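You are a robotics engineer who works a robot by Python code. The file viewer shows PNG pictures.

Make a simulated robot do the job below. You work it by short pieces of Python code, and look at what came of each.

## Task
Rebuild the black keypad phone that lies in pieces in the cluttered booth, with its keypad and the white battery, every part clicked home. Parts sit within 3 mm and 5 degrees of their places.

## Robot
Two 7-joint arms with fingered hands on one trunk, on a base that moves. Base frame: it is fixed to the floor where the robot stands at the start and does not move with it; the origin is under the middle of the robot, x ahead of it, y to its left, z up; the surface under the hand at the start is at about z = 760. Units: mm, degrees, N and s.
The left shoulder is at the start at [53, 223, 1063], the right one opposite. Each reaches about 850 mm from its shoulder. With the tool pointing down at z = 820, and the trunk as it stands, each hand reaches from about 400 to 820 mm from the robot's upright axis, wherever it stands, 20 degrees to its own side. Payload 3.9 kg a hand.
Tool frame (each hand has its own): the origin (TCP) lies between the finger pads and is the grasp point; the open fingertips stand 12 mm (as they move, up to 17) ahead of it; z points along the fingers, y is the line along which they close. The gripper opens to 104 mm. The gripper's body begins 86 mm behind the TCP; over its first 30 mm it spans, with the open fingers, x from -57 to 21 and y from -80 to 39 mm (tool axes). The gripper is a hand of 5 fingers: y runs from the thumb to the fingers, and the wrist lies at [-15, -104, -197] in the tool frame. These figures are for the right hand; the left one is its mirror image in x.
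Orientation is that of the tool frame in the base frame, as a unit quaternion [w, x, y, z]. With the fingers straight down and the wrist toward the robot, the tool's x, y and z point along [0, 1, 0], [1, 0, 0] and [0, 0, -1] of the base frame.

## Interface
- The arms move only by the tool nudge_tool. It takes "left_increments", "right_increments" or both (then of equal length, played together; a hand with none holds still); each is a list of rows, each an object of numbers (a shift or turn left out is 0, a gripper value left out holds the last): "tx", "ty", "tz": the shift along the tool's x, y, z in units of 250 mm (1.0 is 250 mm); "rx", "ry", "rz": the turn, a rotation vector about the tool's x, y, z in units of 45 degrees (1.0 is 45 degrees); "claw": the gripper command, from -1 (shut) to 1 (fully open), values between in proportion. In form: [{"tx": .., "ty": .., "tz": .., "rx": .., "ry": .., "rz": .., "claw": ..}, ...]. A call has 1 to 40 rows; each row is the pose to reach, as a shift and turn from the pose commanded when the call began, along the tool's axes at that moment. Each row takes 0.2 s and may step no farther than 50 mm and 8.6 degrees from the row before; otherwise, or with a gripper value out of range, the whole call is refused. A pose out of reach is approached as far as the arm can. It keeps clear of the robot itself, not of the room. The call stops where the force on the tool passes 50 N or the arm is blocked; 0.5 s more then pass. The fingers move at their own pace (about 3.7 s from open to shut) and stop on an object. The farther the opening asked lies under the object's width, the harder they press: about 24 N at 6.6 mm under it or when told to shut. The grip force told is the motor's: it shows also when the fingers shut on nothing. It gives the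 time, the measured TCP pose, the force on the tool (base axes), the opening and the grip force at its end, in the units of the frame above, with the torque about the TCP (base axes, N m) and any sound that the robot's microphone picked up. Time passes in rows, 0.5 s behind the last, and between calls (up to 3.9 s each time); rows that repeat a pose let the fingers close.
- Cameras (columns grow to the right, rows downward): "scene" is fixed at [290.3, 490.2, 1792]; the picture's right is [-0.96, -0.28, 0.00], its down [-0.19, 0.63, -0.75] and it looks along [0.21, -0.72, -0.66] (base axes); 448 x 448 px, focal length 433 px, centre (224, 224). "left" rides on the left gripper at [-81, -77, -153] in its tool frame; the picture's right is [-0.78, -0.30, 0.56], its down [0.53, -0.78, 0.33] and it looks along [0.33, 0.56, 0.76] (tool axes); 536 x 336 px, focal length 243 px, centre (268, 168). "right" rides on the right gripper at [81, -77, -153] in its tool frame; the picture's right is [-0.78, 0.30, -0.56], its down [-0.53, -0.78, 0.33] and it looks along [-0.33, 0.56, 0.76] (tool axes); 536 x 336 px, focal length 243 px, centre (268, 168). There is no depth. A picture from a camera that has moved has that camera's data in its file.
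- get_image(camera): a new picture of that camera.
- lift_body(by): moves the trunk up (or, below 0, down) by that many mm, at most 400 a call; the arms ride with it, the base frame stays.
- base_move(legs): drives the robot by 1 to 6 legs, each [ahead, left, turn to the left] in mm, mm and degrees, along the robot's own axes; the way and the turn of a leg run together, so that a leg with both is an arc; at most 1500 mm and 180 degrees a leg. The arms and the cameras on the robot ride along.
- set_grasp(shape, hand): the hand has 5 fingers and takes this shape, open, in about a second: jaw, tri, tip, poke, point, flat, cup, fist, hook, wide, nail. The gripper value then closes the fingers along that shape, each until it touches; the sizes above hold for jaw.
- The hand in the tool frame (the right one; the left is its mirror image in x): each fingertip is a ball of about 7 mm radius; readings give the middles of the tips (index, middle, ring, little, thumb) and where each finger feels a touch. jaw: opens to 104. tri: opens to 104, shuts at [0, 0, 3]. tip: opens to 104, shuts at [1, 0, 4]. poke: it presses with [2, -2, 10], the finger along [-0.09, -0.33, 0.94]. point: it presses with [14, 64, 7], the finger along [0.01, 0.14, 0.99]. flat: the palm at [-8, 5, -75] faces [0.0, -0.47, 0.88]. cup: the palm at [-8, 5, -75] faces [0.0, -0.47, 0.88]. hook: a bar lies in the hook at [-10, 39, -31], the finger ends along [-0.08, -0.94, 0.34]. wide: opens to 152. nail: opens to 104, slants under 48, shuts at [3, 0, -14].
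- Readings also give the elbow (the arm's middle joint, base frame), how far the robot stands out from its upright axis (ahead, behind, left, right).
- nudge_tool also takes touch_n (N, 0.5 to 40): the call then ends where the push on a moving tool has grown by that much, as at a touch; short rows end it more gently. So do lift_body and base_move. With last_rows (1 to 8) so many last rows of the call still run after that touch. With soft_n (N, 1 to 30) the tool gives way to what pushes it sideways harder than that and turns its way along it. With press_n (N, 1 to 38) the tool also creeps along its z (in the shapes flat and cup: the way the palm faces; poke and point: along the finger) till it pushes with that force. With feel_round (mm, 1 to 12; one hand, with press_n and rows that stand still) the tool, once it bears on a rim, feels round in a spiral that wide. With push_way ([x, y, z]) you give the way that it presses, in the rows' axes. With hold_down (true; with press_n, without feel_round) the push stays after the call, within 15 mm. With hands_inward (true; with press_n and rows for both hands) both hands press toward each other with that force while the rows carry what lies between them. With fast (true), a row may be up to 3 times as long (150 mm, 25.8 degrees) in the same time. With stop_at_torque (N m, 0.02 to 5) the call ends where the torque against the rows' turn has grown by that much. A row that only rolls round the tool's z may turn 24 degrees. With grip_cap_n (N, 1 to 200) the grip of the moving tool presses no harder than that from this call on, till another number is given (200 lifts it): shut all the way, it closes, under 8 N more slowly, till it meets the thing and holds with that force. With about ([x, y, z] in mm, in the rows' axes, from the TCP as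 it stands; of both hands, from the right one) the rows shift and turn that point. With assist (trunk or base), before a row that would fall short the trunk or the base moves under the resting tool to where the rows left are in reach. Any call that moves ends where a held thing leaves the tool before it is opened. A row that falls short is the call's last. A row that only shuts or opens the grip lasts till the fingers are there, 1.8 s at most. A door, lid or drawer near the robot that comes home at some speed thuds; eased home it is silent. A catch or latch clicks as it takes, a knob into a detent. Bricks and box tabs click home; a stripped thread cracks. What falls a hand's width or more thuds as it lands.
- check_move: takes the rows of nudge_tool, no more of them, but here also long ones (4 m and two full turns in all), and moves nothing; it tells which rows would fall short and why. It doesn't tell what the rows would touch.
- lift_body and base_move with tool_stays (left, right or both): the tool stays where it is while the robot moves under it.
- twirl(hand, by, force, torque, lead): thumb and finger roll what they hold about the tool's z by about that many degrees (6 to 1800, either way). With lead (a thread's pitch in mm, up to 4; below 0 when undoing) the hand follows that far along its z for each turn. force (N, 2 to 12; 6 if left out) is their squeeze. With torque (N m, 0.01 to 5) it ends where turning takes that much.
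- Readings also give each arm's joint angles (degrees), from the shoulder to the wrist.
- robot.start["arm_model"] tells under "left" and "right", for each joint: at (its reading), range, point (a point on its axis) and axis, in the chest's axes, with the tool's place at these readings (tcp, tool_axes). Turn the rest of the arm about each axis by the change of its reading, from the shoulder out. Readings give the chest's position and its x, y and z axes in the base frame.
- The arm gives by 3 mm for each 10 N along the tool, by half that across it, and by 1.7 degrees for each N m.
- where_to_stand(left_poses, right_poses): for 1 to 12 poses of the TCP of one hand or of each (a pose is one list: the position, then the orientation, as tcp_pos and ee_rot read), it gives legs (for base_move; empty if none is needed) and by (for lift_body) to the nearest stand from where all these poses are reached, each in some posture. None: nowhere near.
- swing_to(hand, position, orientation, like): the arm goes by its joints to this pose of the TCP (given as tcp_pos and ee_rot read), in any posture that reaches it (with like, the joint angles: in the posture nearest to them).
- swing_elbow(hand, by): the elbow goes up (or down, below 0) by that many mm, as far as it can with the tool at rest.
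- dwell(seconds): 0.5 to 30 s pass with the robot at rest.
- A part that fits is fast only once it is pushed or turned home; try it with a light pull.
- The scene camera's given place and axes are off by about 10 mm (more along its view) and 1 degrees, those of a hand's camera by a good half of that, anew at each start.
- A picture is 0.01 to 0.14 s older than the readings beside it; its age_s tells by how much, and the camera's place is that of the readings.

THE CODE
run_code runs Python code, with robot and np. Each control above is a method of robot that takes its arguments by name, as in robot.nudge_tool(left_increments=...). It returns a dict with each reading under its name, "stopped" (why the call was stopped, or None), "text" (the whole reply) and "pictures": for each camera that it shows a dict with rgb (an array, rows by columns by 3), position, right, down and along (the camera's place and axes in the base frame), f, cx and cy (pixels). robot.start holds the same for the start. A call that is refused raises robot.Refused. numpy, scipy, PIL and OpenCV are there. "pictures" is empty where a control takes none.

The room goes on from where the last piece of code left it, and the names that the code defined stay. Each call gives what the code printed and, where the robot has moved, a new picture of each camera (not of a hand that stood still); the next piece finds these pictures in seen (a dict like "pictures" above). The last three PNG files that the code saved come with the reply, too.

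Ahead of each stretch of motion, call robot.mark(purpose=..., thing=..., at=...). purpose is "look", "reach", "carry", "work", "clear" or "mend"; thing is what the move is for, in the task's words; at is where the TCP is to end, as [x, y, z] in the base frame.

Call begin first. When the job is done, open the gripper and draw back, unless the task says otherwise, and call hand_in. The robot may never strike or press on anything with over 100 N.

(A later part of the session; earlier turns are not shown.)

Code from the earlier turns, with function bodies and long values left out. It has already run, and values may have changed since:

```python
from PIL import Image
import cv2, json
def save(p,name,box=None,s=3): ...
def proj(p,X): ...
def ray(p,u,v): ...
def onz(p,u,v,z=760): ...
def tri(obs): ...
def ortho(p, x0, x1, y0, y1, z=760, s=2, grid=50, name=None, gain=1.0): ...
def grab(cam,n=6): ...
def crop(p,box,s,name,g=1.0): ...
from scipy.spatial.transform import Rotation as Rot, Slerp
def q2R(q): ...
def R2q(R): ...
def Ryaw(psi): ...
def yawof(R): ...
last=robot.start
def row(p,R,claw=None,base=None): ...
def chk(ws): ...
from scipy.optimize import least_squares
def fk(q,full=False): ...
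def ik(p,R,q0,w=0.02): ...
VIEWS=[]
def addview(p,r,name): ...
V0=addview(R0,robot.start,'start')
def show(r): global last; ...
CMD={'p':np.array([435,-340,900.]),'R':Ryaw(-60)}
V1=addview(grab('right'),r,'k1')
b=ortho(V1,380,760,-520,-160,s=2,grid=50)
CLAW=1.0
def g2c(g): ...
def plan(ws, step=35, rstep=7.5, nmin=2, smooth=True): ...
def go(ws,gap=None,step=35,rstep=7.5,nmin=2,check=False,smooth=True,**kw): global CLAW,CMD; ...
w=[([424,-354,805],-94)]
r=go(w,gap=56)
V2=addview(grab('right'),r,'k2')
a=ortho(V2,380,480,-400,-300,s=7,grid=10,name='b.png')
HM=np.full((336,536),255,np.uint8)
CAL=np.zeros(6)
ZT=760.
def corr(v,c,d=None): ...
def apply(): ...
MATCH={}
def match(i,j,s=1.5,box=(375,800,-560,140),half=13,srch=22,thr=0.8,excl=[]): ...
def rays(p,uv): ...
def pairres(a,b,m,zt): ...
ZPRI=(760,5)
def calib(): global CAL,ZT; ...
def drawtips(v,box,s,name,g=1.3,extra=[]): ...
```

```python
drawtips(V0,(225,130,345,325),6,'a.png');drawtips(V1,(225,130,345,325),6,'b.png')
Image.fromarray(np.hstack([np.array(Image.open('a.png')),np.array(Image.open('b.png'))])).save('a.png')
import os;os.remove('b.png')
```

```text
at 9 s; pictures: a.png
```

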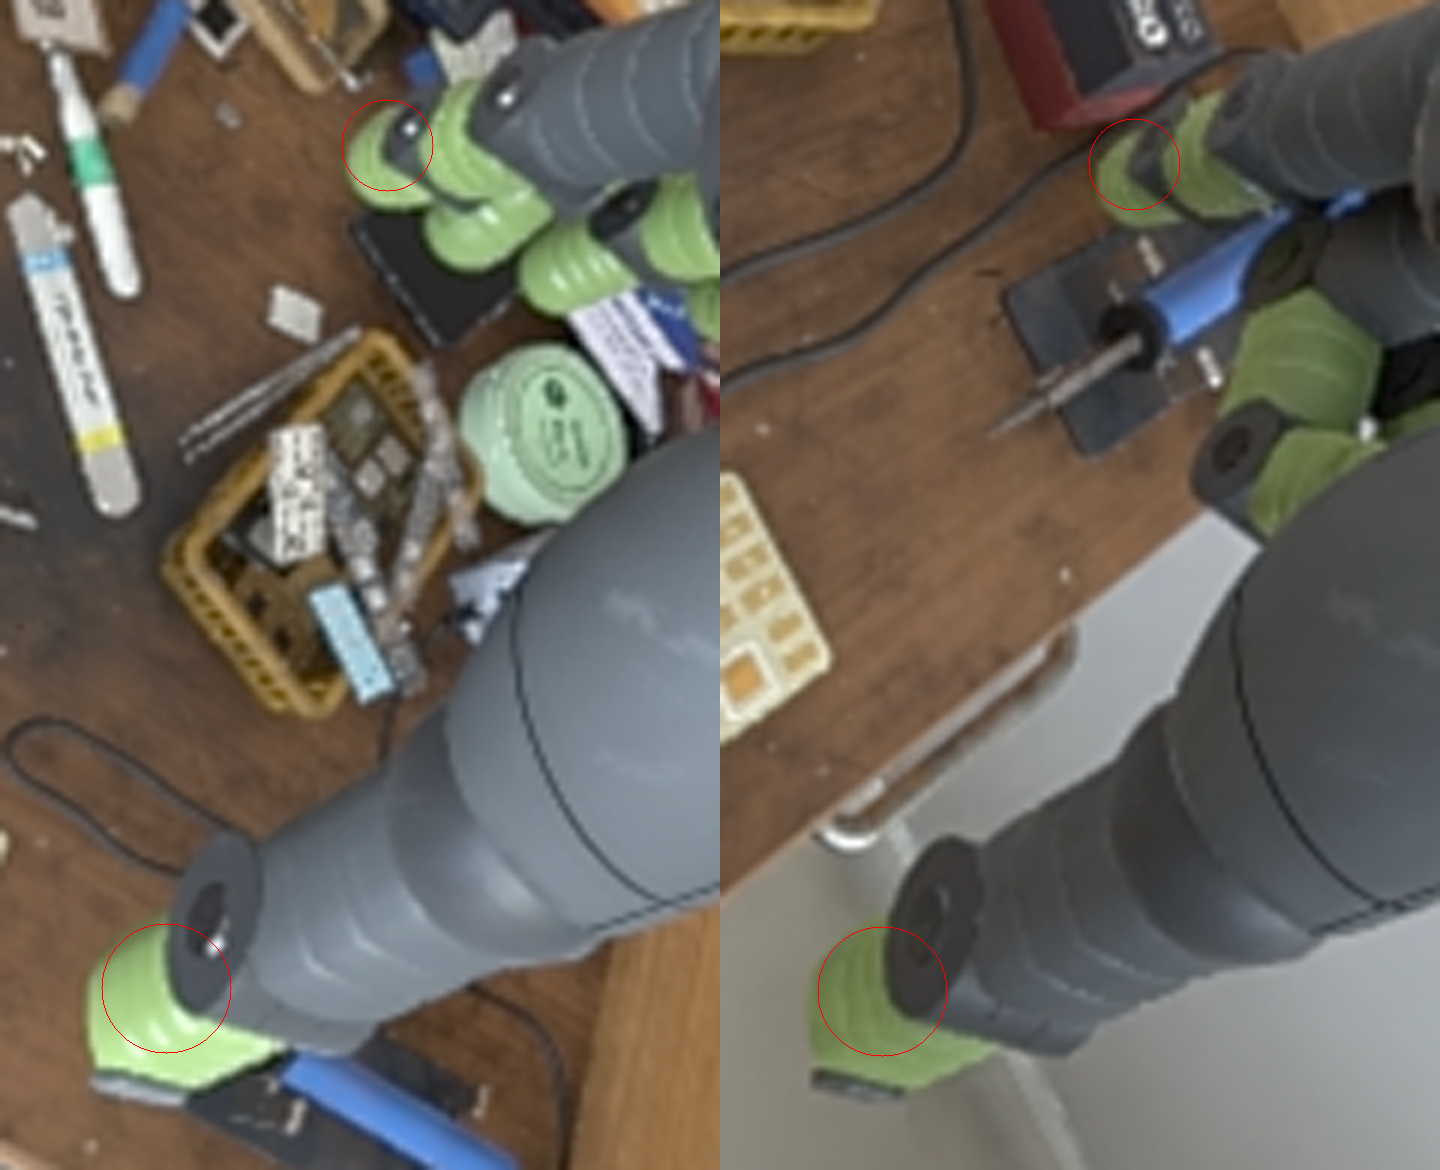

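```python
TIPOBS=[(0,0,(225+394/6,130+163/6)),(0,4,(225+165/6,130+1012/6)),(1,0,(225+(1143-720)/6,130+182/6)),(1,4,(225+(886-720)/6,130+1012/6)),(2,0,(200+684/7,140+264/7)),(2,4,(200+503/7,140+848/7))]
def calib(sgs=(0.8,0.3)):
    global CAL,ZT
    n=len(VIEWS)
    rob=lambda r:np.sign(r)*np.sqrt(np.log1p(r*r))
    gm=lambda r:r/np.sqrt(1+r*r/2)
    def f(x):
        cams=[corr(v,x[:6],x[7+6*k:13+6*k]) for k,v in enumerate(VIEWS)]
        res=[x[:3]/5,x[3:6]/.6,[(x[6]-ZPRI[0])/ZPRI[1]],(x[7:].reshape(n,6)/[.3,.3,.3,.1,.1,.1]).ravel()]
        for k,t,uv in TIPOBS:
            v=VIEWS[k];res.append((proj(cams[k],v['tp']+v['tR']@v['tips'][t])-uv)/1.3)
        for (i,j),m in MATCH.items():
            par,per,_,_=pairres(cams[i],cams[j],m,x[6]);w=min(1,np.sqrt(40/len(m)))
            res+=[w*gm(par/SG),w*rob(per/SG)]
        return np.concatenate(res)
    x=np.r_[CAL,ZT,np.concatenate([v.get('d',np.zeros(6)) for v in VIEWS])]
    for SG in sgs:
        s=least_squares(f,x,max_nfev=20);x=s.x
    CAL=x[:6];ZT=x[6]
    for k,v in enumerate(VIEWS): v['d']=x[7+6*k:13+6*k]
    apply()
    sd=np.sqrt(np.diag(np.linalg.inv(s.jac.T@s.jac)))
    print('CAL',CAL.round(2),'ZT',round(ZT,2),'sd',sd[:7].round(2))
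    for v in VIEWS[-4:]: print(v['name'],v['d'].round(2))
    print([((i,j),len(m),float(np.median(np.abs(pairres(VIEWS[i],VIEWS[j],m,ZT)[1])).round(2))) for (i,j),m in list(MATCH.items())[-8:]])
calib()
Image.fromarray(np.hstack([ortho(v,385,465,-395,-315,z=ZT+2,s=6,grid=10) for v in VIEWS])).save('a.png')
kc=[onz(V2,200+u/7,140+v/7,ZT+2) for u,v in [(228,330),(506,500),(408,789),(92,617)]]
print(np.round(kc,1),np.mean(kc,0))
for k in [(0,2),(1,2),(0,1)]:
    par,per,h,X=pairres(VIEWS[k[0]],VIEWS[k[1]],MATCH[k],ZT)
    m=(abs(X[:,0]-427)<22)&(abs(X[:,1]+353)<20);print(h[m].round(1))
```

```text
CAL [-8.75 -3.26 -2.91 -0.09  0.18 -0.53] ZT 760.59 sd [0.48 0.76 1.01 0.21 0.14 0.28 0.86]
start [ 0.05 -0.19  0.01  0.02  0.02  0.02]
k1 [ 0.35  0.1   0.45 -0.01  0.12 -0.11]
k2 [-0.44  0.08 -0.48 -0.01 -0.13  0.07]
[((0, 1), 199, 0.15), ((0, 2), 82, 0.13), ((1, 2), 151, 0.11)]
[[ 451.9 -376.   762.6]
 [ 405.  -373.3  762.6]
 [ 408.  -331.7  762.6]
 [ 455.  -335.1  762.6]] [ 429.96578937 -354.04278786  762.58682412]
[1.8 2.  2.2 2.3 2.2 2.1 2.2 2.3 2.3 2.4 2.4]
[2.2 2.5 2.2 2.2 2.  2.2 2.2 2.3 2.3 2.2 2.2]
[1.5 1.9 1.6 2.1 2.3 2.6 2.2 2.4 2.5 2.3 2.5 2.8]
at 9 s; pictures: a.png
```

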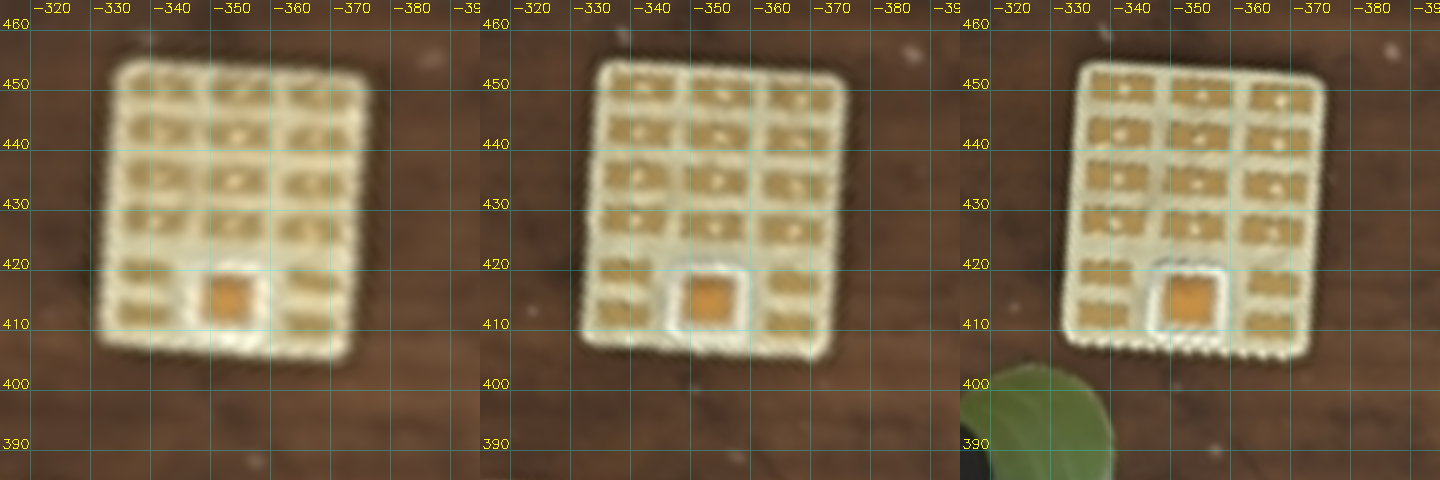

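```python
def sync(): CMD['p']=np.array(last['right_tcp_pos'],float)
def look(name,n=5):
    v=addview(grab('right',n),last,name);v.update(corr(v,CAL));return v
sync()
r=go([([430,-354,785],-93.8),([430,-354,764],-93.8)],gap=49,step=18)
V3=look('k3')
drawtips(V3,(215,150,335,270),8,'a.png')
ortho(V3,385,465,-395,-315,z=ZT+2.3,s=8,grid=10,name='b.png');
```

```text
stopped: None | t 10.2 tcp [430.2, -355.8, 765.3] yaw -93.9 zdir [ 0. -0. -1.] F [-0.1, -0.5, -0.4] M [0.01, -0.02, -0.02] gap 49.1 grip 0.1
    right_fingertips: [[0.1, 30.4, -13.3], [-9.1, -3.7, -47.0], [-24.7, -7.2, -56.4], [-37.1, -8.4, -62.5], [-0.4, -32.0, -13.4]]
    right_joint angles: [93.7, 56.8, -102.4, 113.0, 63.0, -108.5, 150.8]
    right_elbow: [251.1, -486.1, 1042.6]
    right joints allow a turn about the tool's z of: [30.0, -300.0]
    trunk travel left (down, up): [-186.0, 206.0]
    robot x, y, heading: [-1.5, 0.7, 0.1]
    chest position: [16.6, -1.4, 1068.2]
    left [573.9, 188.5, 987.3] [-0.9, 0.3, 0.2]
at 10 s; pictures: scene, right, a.png, b.png
```

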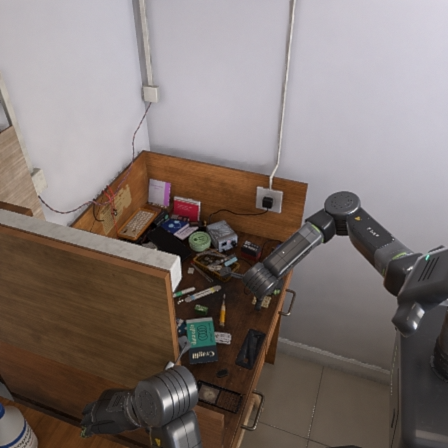

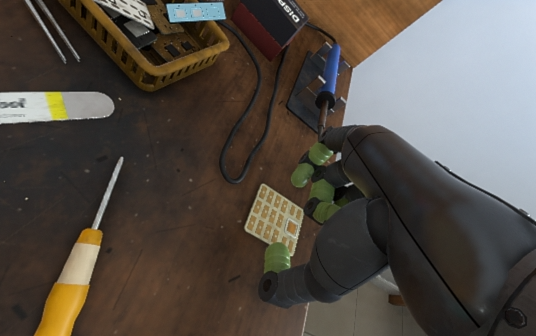

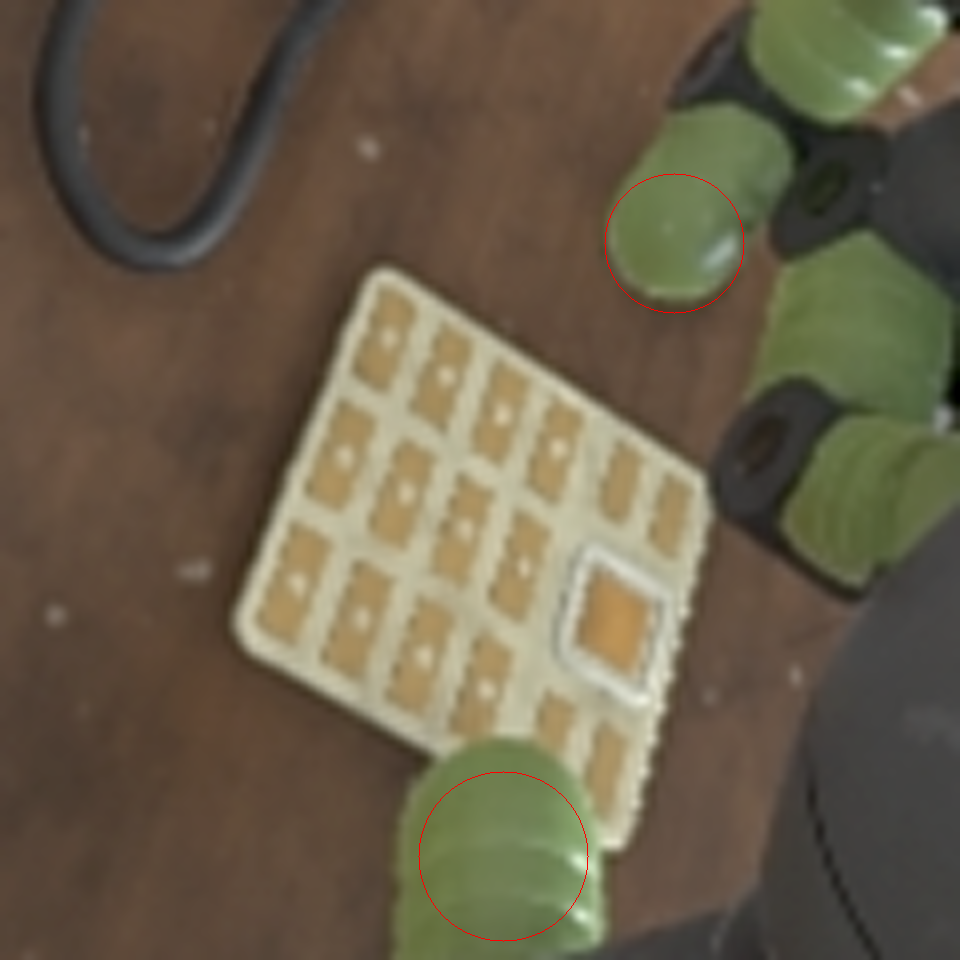

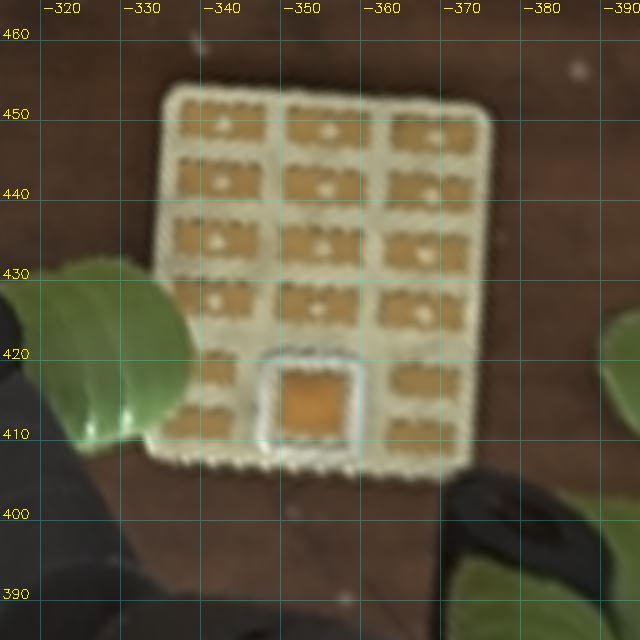

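```python
def hold(n=3,gap=None,claw=None,**kw):
    global CMD
    c=claw if claw is not None else (None if gap is None else g2c(gap))
    rows=[({'tz':0.} if c is None else {'tz':0.,'claw':c}) for i in range(n)]
    r=robot.nudge_tool(right_increments=rows,**kw);show(r)
    if 'press_n' in kw: sync()
    return r
sync()
r=go([([430,-354,759.5],-93.8)],nmin=5,press_n=3)
```

```text
stopped: None | t 11.5 tcp [430.9, -354.3, 752.4] yaw -93.9 zdir [ 0.002 -0.    -1.   ] F [-0.4, -0.2, 2.2] M [0.01, 0.03, -0.02] gap 48.6 grip 0.0
    right_fingertips: [[0.1, 30.4, -13.3], [-9.1, -3.7, -47.0], [-25.5, -7.9, -56.0], [-36.5, -8.3, -61.7], [1.0, -32.0, -12.8]]
    right_touch: [[4.2, 28.5, -5.4], -, -, -, [-2.7, -26.9, -6.1]]
    right_joint angles: [92.3, 56.3, -102.7, 112.3, 62.1, -107.5, 151.5]
    right_elbow: [249.1, -485.4, 1037.5]
    right joints allow a turn about the tool's z of: [30.0, -300.0]
    trunk travel left (down, up): [-186.0, 206.0]
    robot x, y, heading: [-1.5, 0.7, 0.1]
    chest position: [16.6, -1.4, 1068.3]
    left [573.9, 188.6, 987.3] [-0.2, -0.6, 0.4]
at 11 s; pictures: scene, right
```

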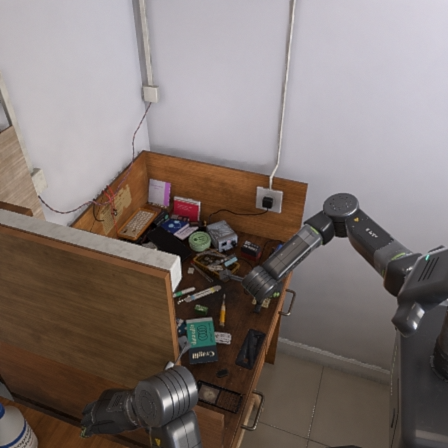

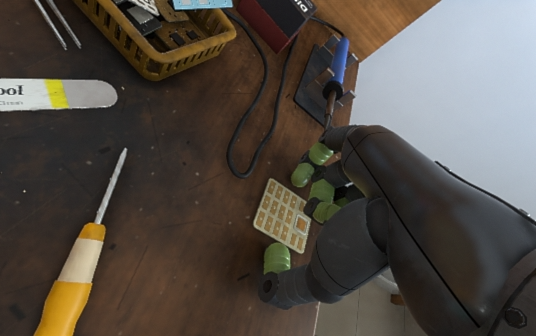

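```python
r=hold(1,claw=-1,grip_cap_n=5,press_n=3)
V4=look('k4')
drawtips(V4,(215,150,335,270),8,'a.png')
```

```text
stopped: None | t 13.0 tcp [432.0, -354.0, 754.9] yaw -93.9 zdir [ 0. -0. -1.] F [-1.1, -0.6, 3.0] M [-0.06, 0.01, 0.01] gap 34.9 grip 4.9
    right_fingertips: [[2.0, 24.2, -14.3], [-8.6, -4.1, -52.6], [-24.7, -7.4, -60.4], [-35.7, -6.2, -65.8], [1.4, -26.8, -15.1]]
    right_touch: [[0.5, 20.0, -7.7], -, -, -, [-0.9, -20.7, -7.0]]
    right_joint angles: [92.2, 56.1, -102.7, 112.1, 62.0, -107.5, 151.5]
    right_elbow: [253.3, -483.2, 1035.7]
    right joints allow a turn about the tool's z of: [30.0, -300.0]
    trunk travel left (down, up): [-186.0, 206.0]
    robot x, y, heading: [-1.5, 0.7, 0.1]
    chest position: [16.2, -1.3, 1068.3]
    left [573.8, 188.7, 987.3] [0.0, 0.0, 0.7]
at 13 s; pictures: scene, right, a.png
```

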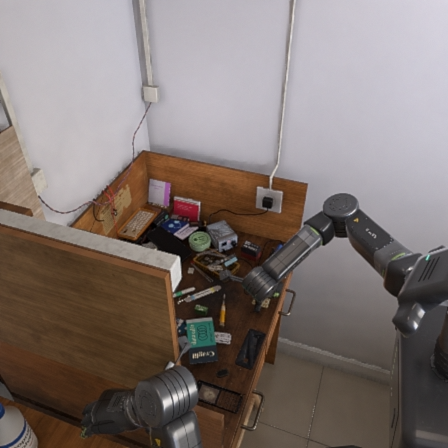

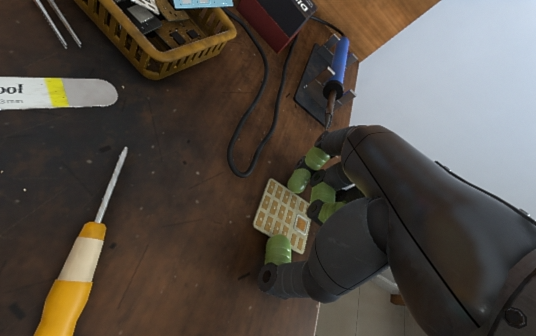

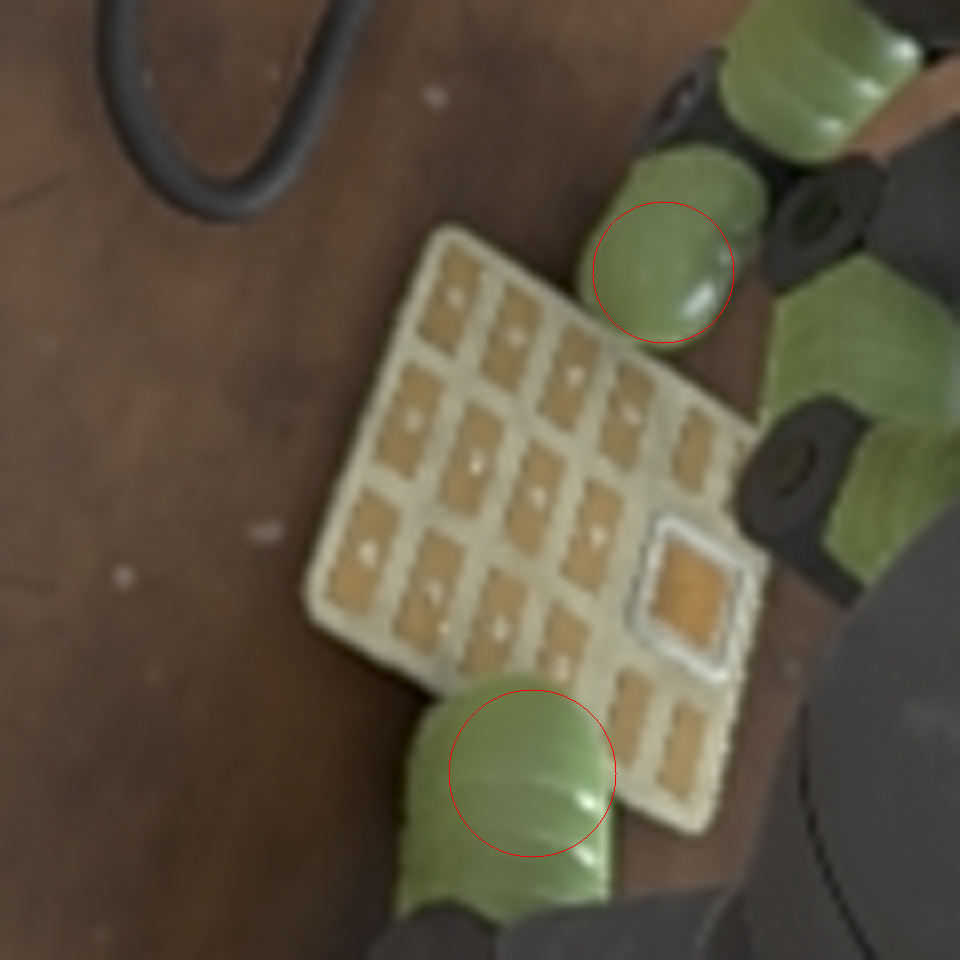

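```python
robot.mark(purpose='carry',thing='keypad',at=[440,-20,765])
r=go([(CMD['p']+[0,0,32],-93.8)],step=8,smooth=False)
V5=look('k5')
drawtips(V5,(215,150,335,270),8,'a.png')
ortho(V0,390,560,-90,40,z=ZT+2,s=6,grid=10,name='b.png',gain=1.4);
```

```text
stopped: None | t 14.2 tcp [431.4, -352.9, 784.1] yaw -93.9 zdir [ 0.002  0.002 -1.   ] F [0.2, 0.5, -1.1] M [0.01, -0.01, -0.02] gap 33.9 grip 5.5
    right_fingertips: [[1.4, 24.4, -12.9], [-7.7, -3.6, -56.5], [-25.2, -4.6, -63.9], [-36.9, -6.0, -69.3], [2.4, -27.1, -14.1]]
    right_touch: [[-1.0, 20.2, -7.1], -, -, -, [-2.6, -20.7, -7.6]]
    right_joint angles: [94.9, 57.3, -100.3, 114.1, 64.6, -111.0, 150.2]
    right_elbow: [244.7, -489.4, 1044.9]
    right joints allow a turn about the tool's z of: [30.0, -300.0]
    trunk travel left (down, up): [-186.0, 206.0]
    robot x, y, heading: [-1.5, 0.7, 0.1]
    chest position: [16.5, -1.4, 1068.2]
    left [573.8, 188.6, 987.4] [0.2, -0.1, -0.7]
at 14 s; pictures: scene, right, a.png, b.png
```

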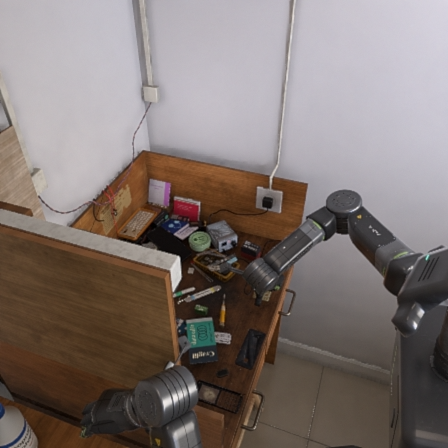

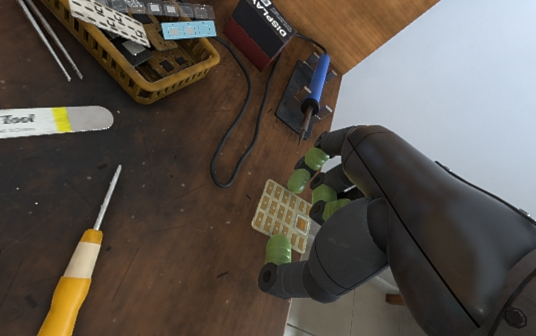

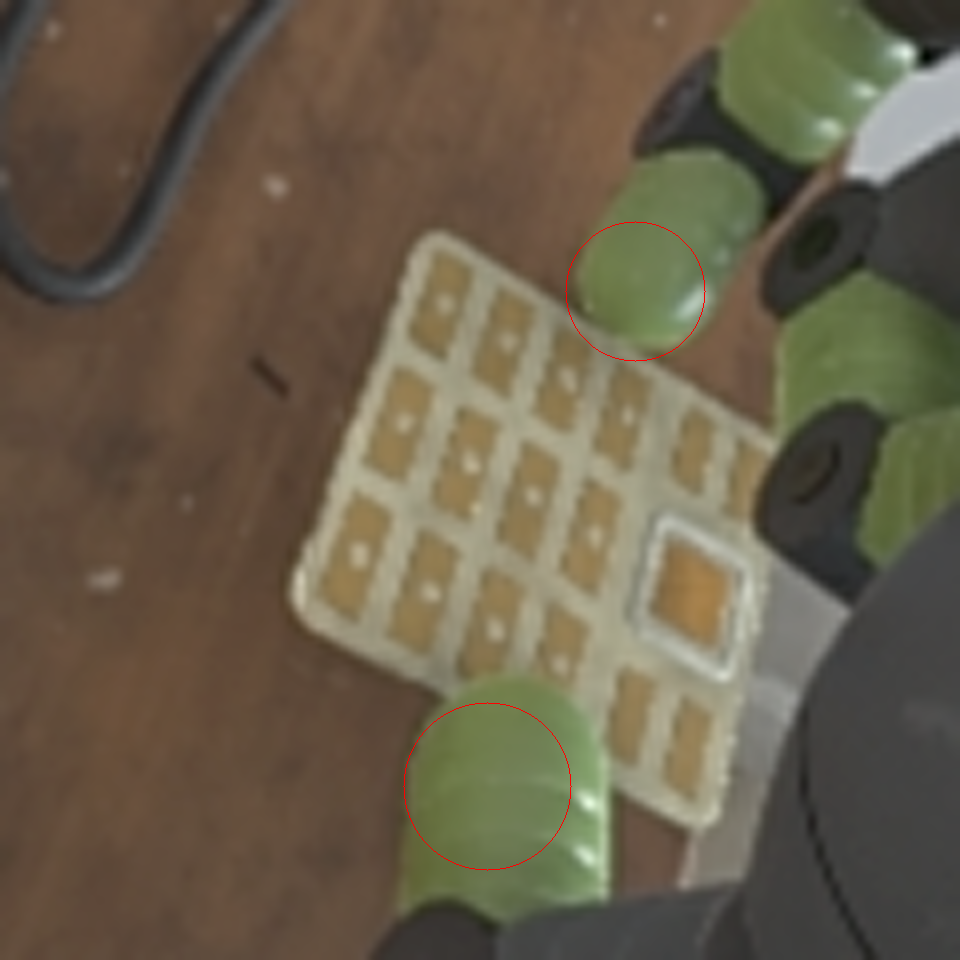

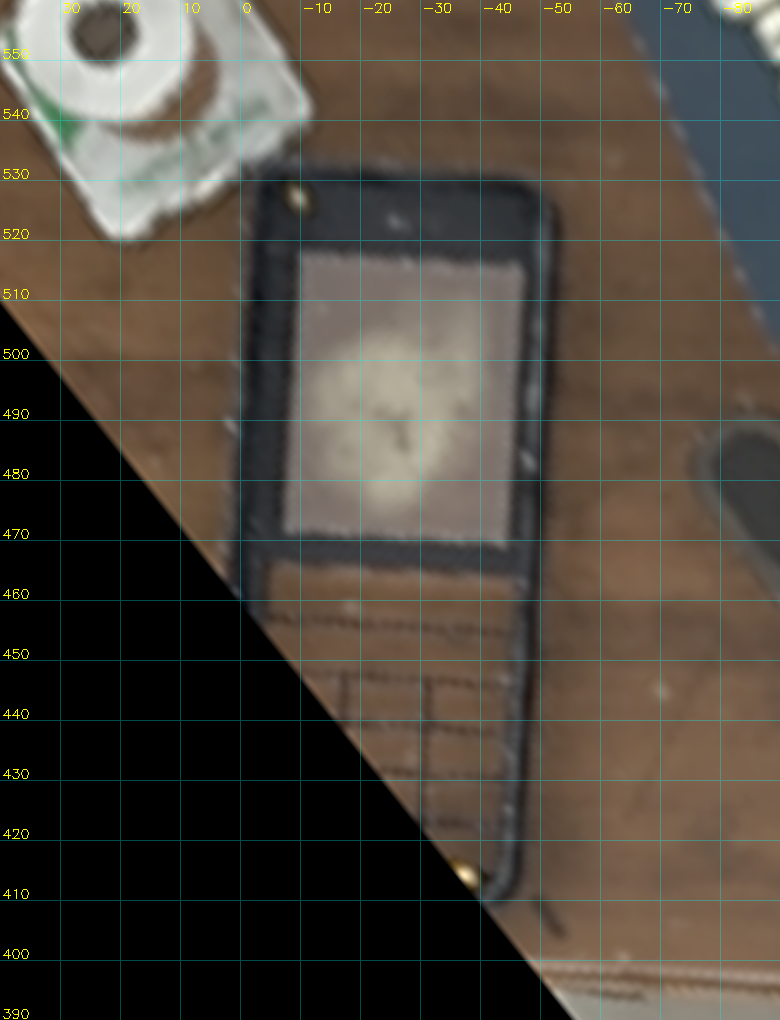

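```python
def camtool():
    ps=[];Rs=[]
    for v in VIEWS:
        c=corr(v,CAL);ps.append(v['tR'].T@(c['position']-v['tp']));Rs.append(v['tR'].T@np.stack([c['right'],c['down'],c['along']],1))
    return np.mean(ps,0),Rot.from_matrix(np.array(Rs)).mean().as_matrix(),np.std(ps,0)
print(camtool())
def vcam(p,psi):
    t,A,_=camtool();R=Ryaw(psi) if np.isscalar(psi) else psi;B=R@A
    return dict(position=np.array(p)+R@t,right=B[:,0],down=B[:,1],along=B[:,2],f=243.3,cx=268,cy=168)
sh=np.array([[533,-2,763],[530,-53,763],[409,-46,763],[412,5,763]])
for p,a in [([440,-130,815],30),([440,-100,810],45),([445,-80,810],55),([441,-24,800],86.5),([470,-24,800],86.5),([470,-24,765],86.5)]:
    print(p,a,proj(vcam(p,a),sh).round().tolist(), proj(vcam(p,a),[[660,-150,763],[660,-200,763]]).round().tolist())
go([([434,-325,812],-80),([440,-120,815],30),([441,-24,800],86.5)],check=True)
```

```text
(array([  90.53865365,  -78.20617477, -150.43657911]), array([[-0.77044584, -0.54087373, -0.33744454],
       [ 0.30087024, -0.77515824,  0.5555239 ],
       [-0.5620412 ,  0.32647406,  0.75995025]]), array([0.70499219, 0.71160869, 0.74487337]))
[440, -130, 815] 30 [[245.0, 90.0], [266.0, 127.0], [169.0, 162.0], [141.0, 110.0]] [[354.0, 157.0], [371.0, 185.0]]
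[440, -100, 810] 45 [[285.0, 124.0], [297.0, 163.0], [200.0, 177.0], [187.0, 124.0]] [[381.0, 211.0], [396.0, 245.0]]
[445, -80, 810] 55 [[299.0, 151.0], [307.0, 191.0], [207.0, 192.0], [203.0, 138.0]] [[391.0, 255.0], [404.0, 294.0]]
[441, -24, 800] 86.5 [[329.0, 240.0], [321.0, 289.0], [214.0, 233.0], [238.0, 181.0]] [[404.0, 442.0], [406.0, 526.0]]
[470, -24, 800] 86.5 [[310.0, 229.0], [298.0, 280.0], [180.0, 218.0], [210.0, 165.0]] [[385.0, 439.0], [385.0, 528.0]]
[470, -24, 765] 86.5 [[336.0, 224.0], [327.0, 281.0], [196.0, 208.0], [227.0, 150.0]] [[426.0, 462.0], [433.0, 568.0]]
26 right hand would fall short: row 26 (row 26: joint 3, 7 at its end (1 is at the shoulder); short by 3.0 mm and 156.0 degrees; another posture of the arm reaches the last pose; with assist the robot looks for a place from which the rows are in reach)
right fingertips at the last pose, as now bent (base frame): [[439.0, 0.0, 811.0], [448.0, -28.0, 855.0], [465.0, -31.0, 862.0], [476.0, -33.0, 867.0], [436.0, -51.0, 812.0]]
at 14 s; pictures: scene
```

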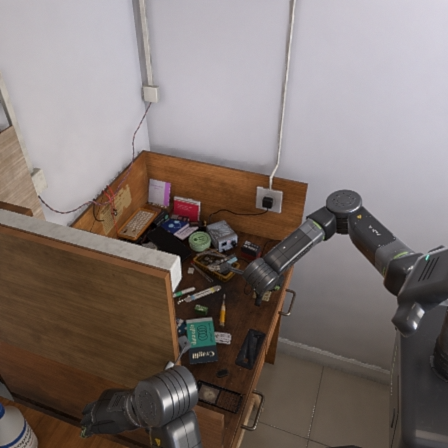

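```python
r=go([([434,-325,812],-80),([440,-120,815],30)])
V6=look('s1')
crop(V6,(0,0,536,336),3,'a.png',1.3)
ortho(V6,390,560,-90,40,z=ZT+1,s=6,grid=10,name='b.png',gain=1.4);
```

```text
stopped: None | t 18.7 tcp [437.9, -120.4, 813.2] yaw 29.7 zdir [ 0.  0. -1.] F [-0.3, 0.3, 0.1] M [0.02, -0.01, 0.02] gap 33.9 grip 5.1
    right_fingertips: [[1.4, 24.4, -12.9], [-7.7, -3.6, -56.5], [-25.2, -4.6, -63.9], [-36.9, -6.0, -69.3], [2.4, -27.1, -14.1]]
    right_touch: [[-1.2, 20.0, -6.8], -, -, -, [-2.0, -20.5, -7.4]]
    right_joint angles: [104.3, 51.8, -107.4, 129.3, 51.5, -55.6, 61.3]
    right_elbow: [272.3, -467.3, 1077.9]
    right joints allow a turn about the tool's z of: [110.0, -220.0]
    trunk travel left (down, up): [-186.0, 206.0]
    robot x, y, heading: [-1.5, 0.7, 0.1]
    chest position: [16.7, -1.1, 1068.0]
    left [573.9, 188.9, 987.2] [0.6, -1.0, -0.2]
at 19 s; pictures: scene, right, a.png, b.png
```

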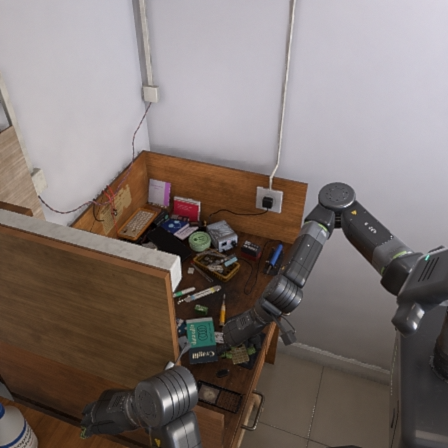

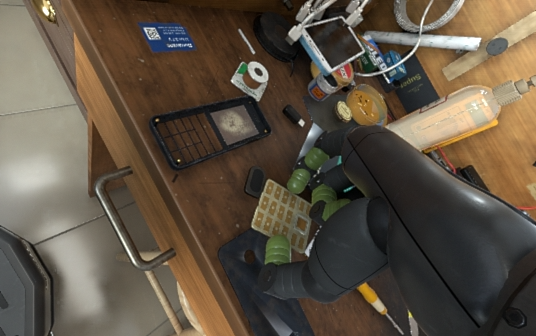

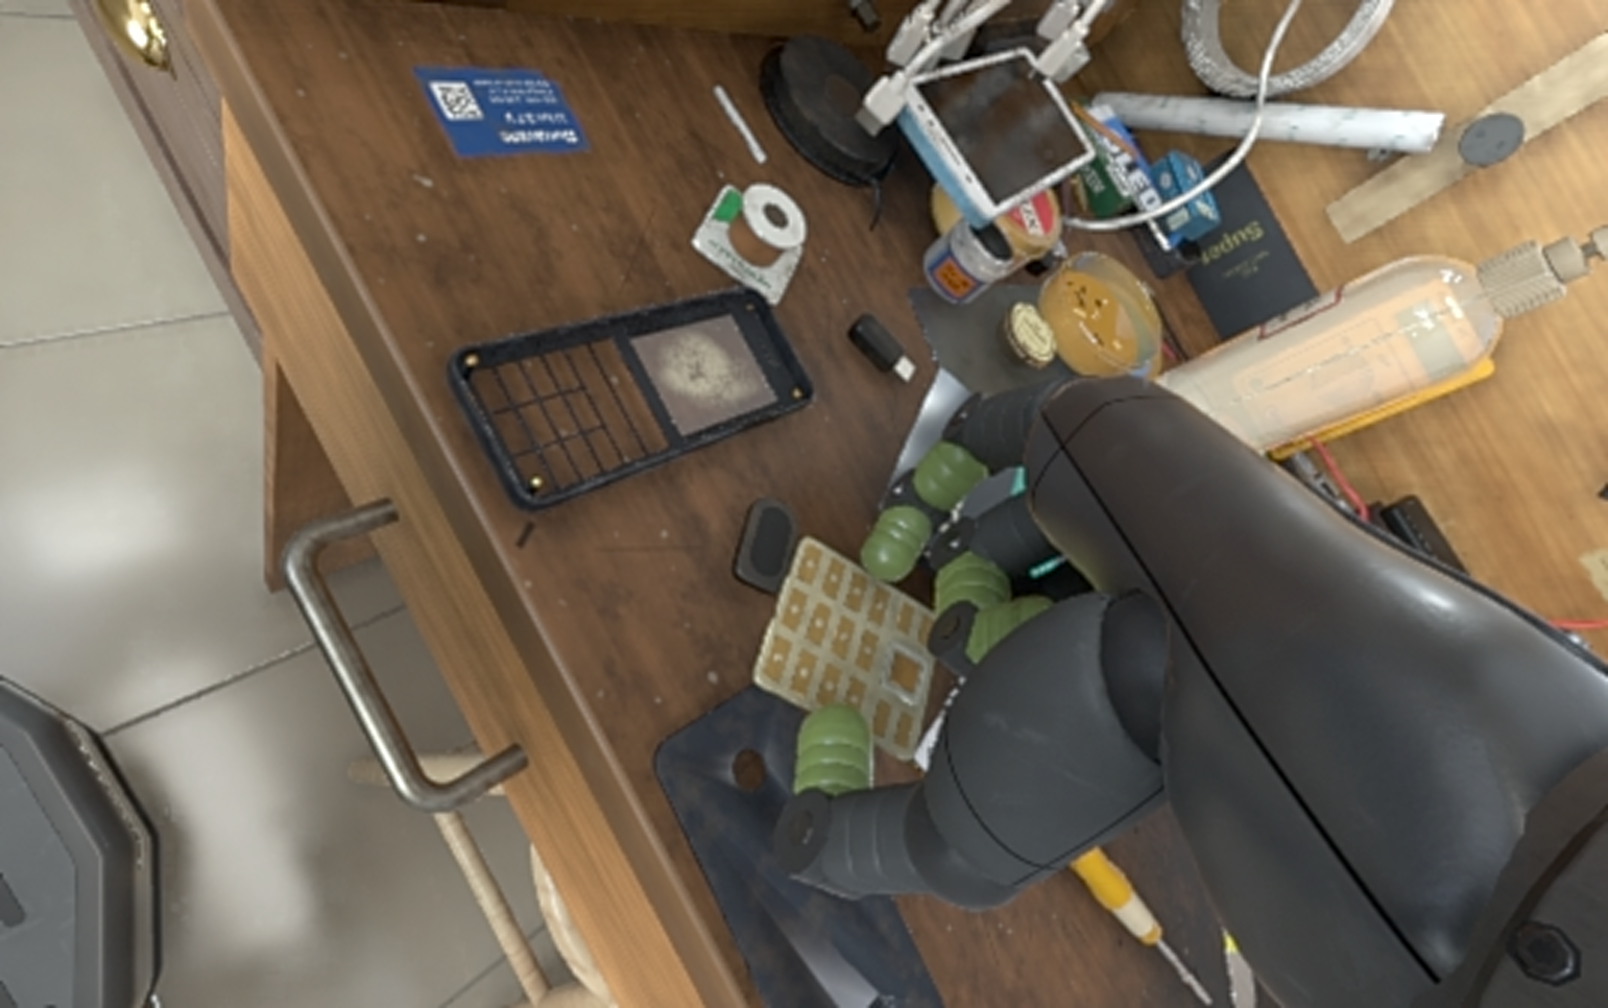

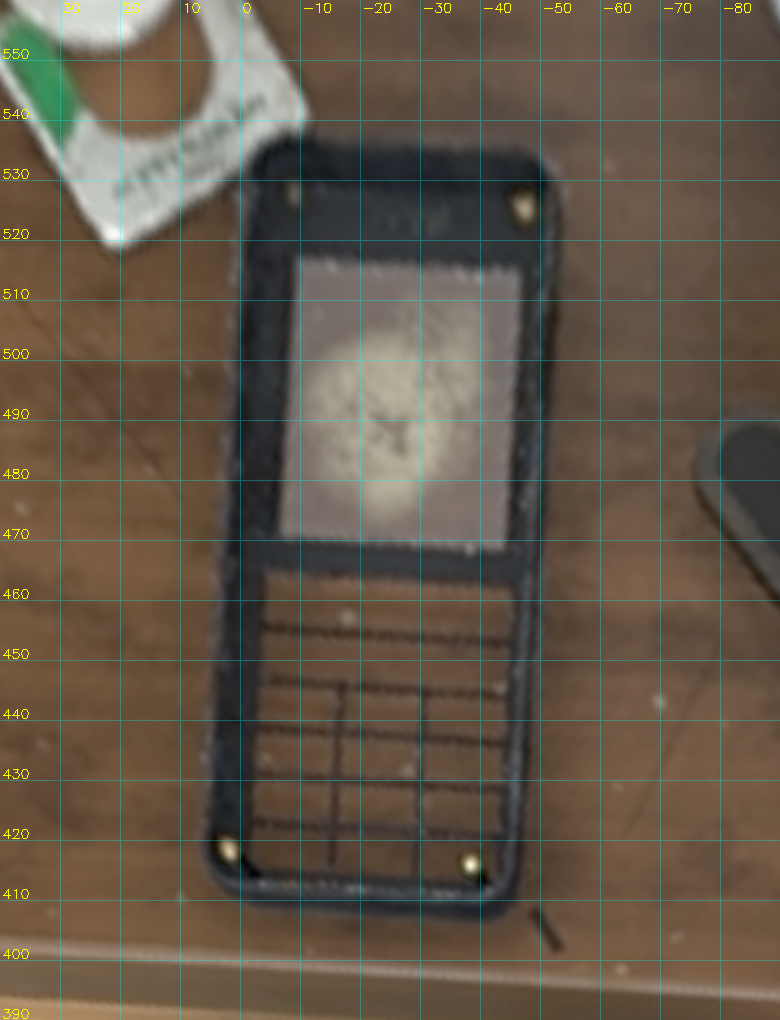

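```python
r=go([([440,-40,805],75),([440,-23,785],86.3)])
V7=look('s2')
crop(V7,(0,0,536,336),3,'a.png',1.3)
KM=HM.copy();cv2.fillPoly(KM,[np.array([(245,228),(263,172),(330,190),(310,270)])],0)
for v in (V4,V5,V6,V7): v['mask']=KM
ZPRI=(759.3,0.8)
for i,j in [(1,3),(2,3),(2,4),(2,5),(0,6),(0,7),(6,7)]: print(i,j,match(i,j,srch=10,box=(398,800,-560,140)))
calib()
Image.fromarray(np.hstack([ortho(v,395,545,-60,15,z=ZT+1,s=6,grid=10,gain=1.4) for v in (V0,V6,V7)])).save('b.png')
```

```text
stopped: None | t 21.1 tcp [438.3, -23.4, 783.7] yaw 86.2 zdir [-0.004  0.004 -1.   ] F [0.2, 0.4, 0.6] M [0.0, 0.0, -0.02] gap 33.9 grip 4.8
    right_fingertips: [[1.4, 24.4, -12.9], [-7.7, -3.6, -56.5], [-25.2, -4.6, -63.9], [-36.9, -6.0, -69.3], [2.4, -27.1, -14.1]]
    right_touch: [[-2.2, 20.5, -6.8], -, -, -, [-2.7, -20.3, -6.8]]
    right_joint angles: [101.0, 35.4, -107.5, 106.1, 102.2, -38.5, -24.2]
    right_elbow: [329.6, -397.3, 1068.3]
    right joints allow a turn about the tool's z of: [10.0, -160.0]
    trunk travel left (down, up): [-186.0, 206.0]
    robot x, y, heading: [-1.5, 0.7, 0.1]
    chest position: [16.4, 1.0, 1067.1]
    left [574.0, 190.6, 986.3] [0.7, 0.8, 0.6]
1 3 84
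2 3 105
2 4 81
2 5 132
0 6 55
0 7 2
6 7 14
CAL [-8.61 -1.35 -2.98  0.33 -0.12 -1.23] ZT 760.01 sd [0.35 0.41 0.56 0.12 0.08 0.11 0.55]
k4 [ 0.75 -0.09  0.48 -0.06  0.14 -0.05]
k5 [ 0.05  0.16  0.14 -0.07 -0.   -0.04]
s1 [-0.53 -0.03  0.25 -0.05 -0.17 -0.03]
s2 [ 0.34  0.14 -0.23 -0.03  0.13 -0.03]
[((0, 2), 82, 0.14), ((1, 2), 151, 0.09), ((1, 3), 84, 0.09), ((2, 3), 105, 0.06), ((2, 4), 81, 0.05), ((2, 5), 132, 0.06), ((0, 6), 55, 0.11), ((6, 7), 14, 0.06)]
at 21 s; pictures: scene, right, a.png, b.png
```

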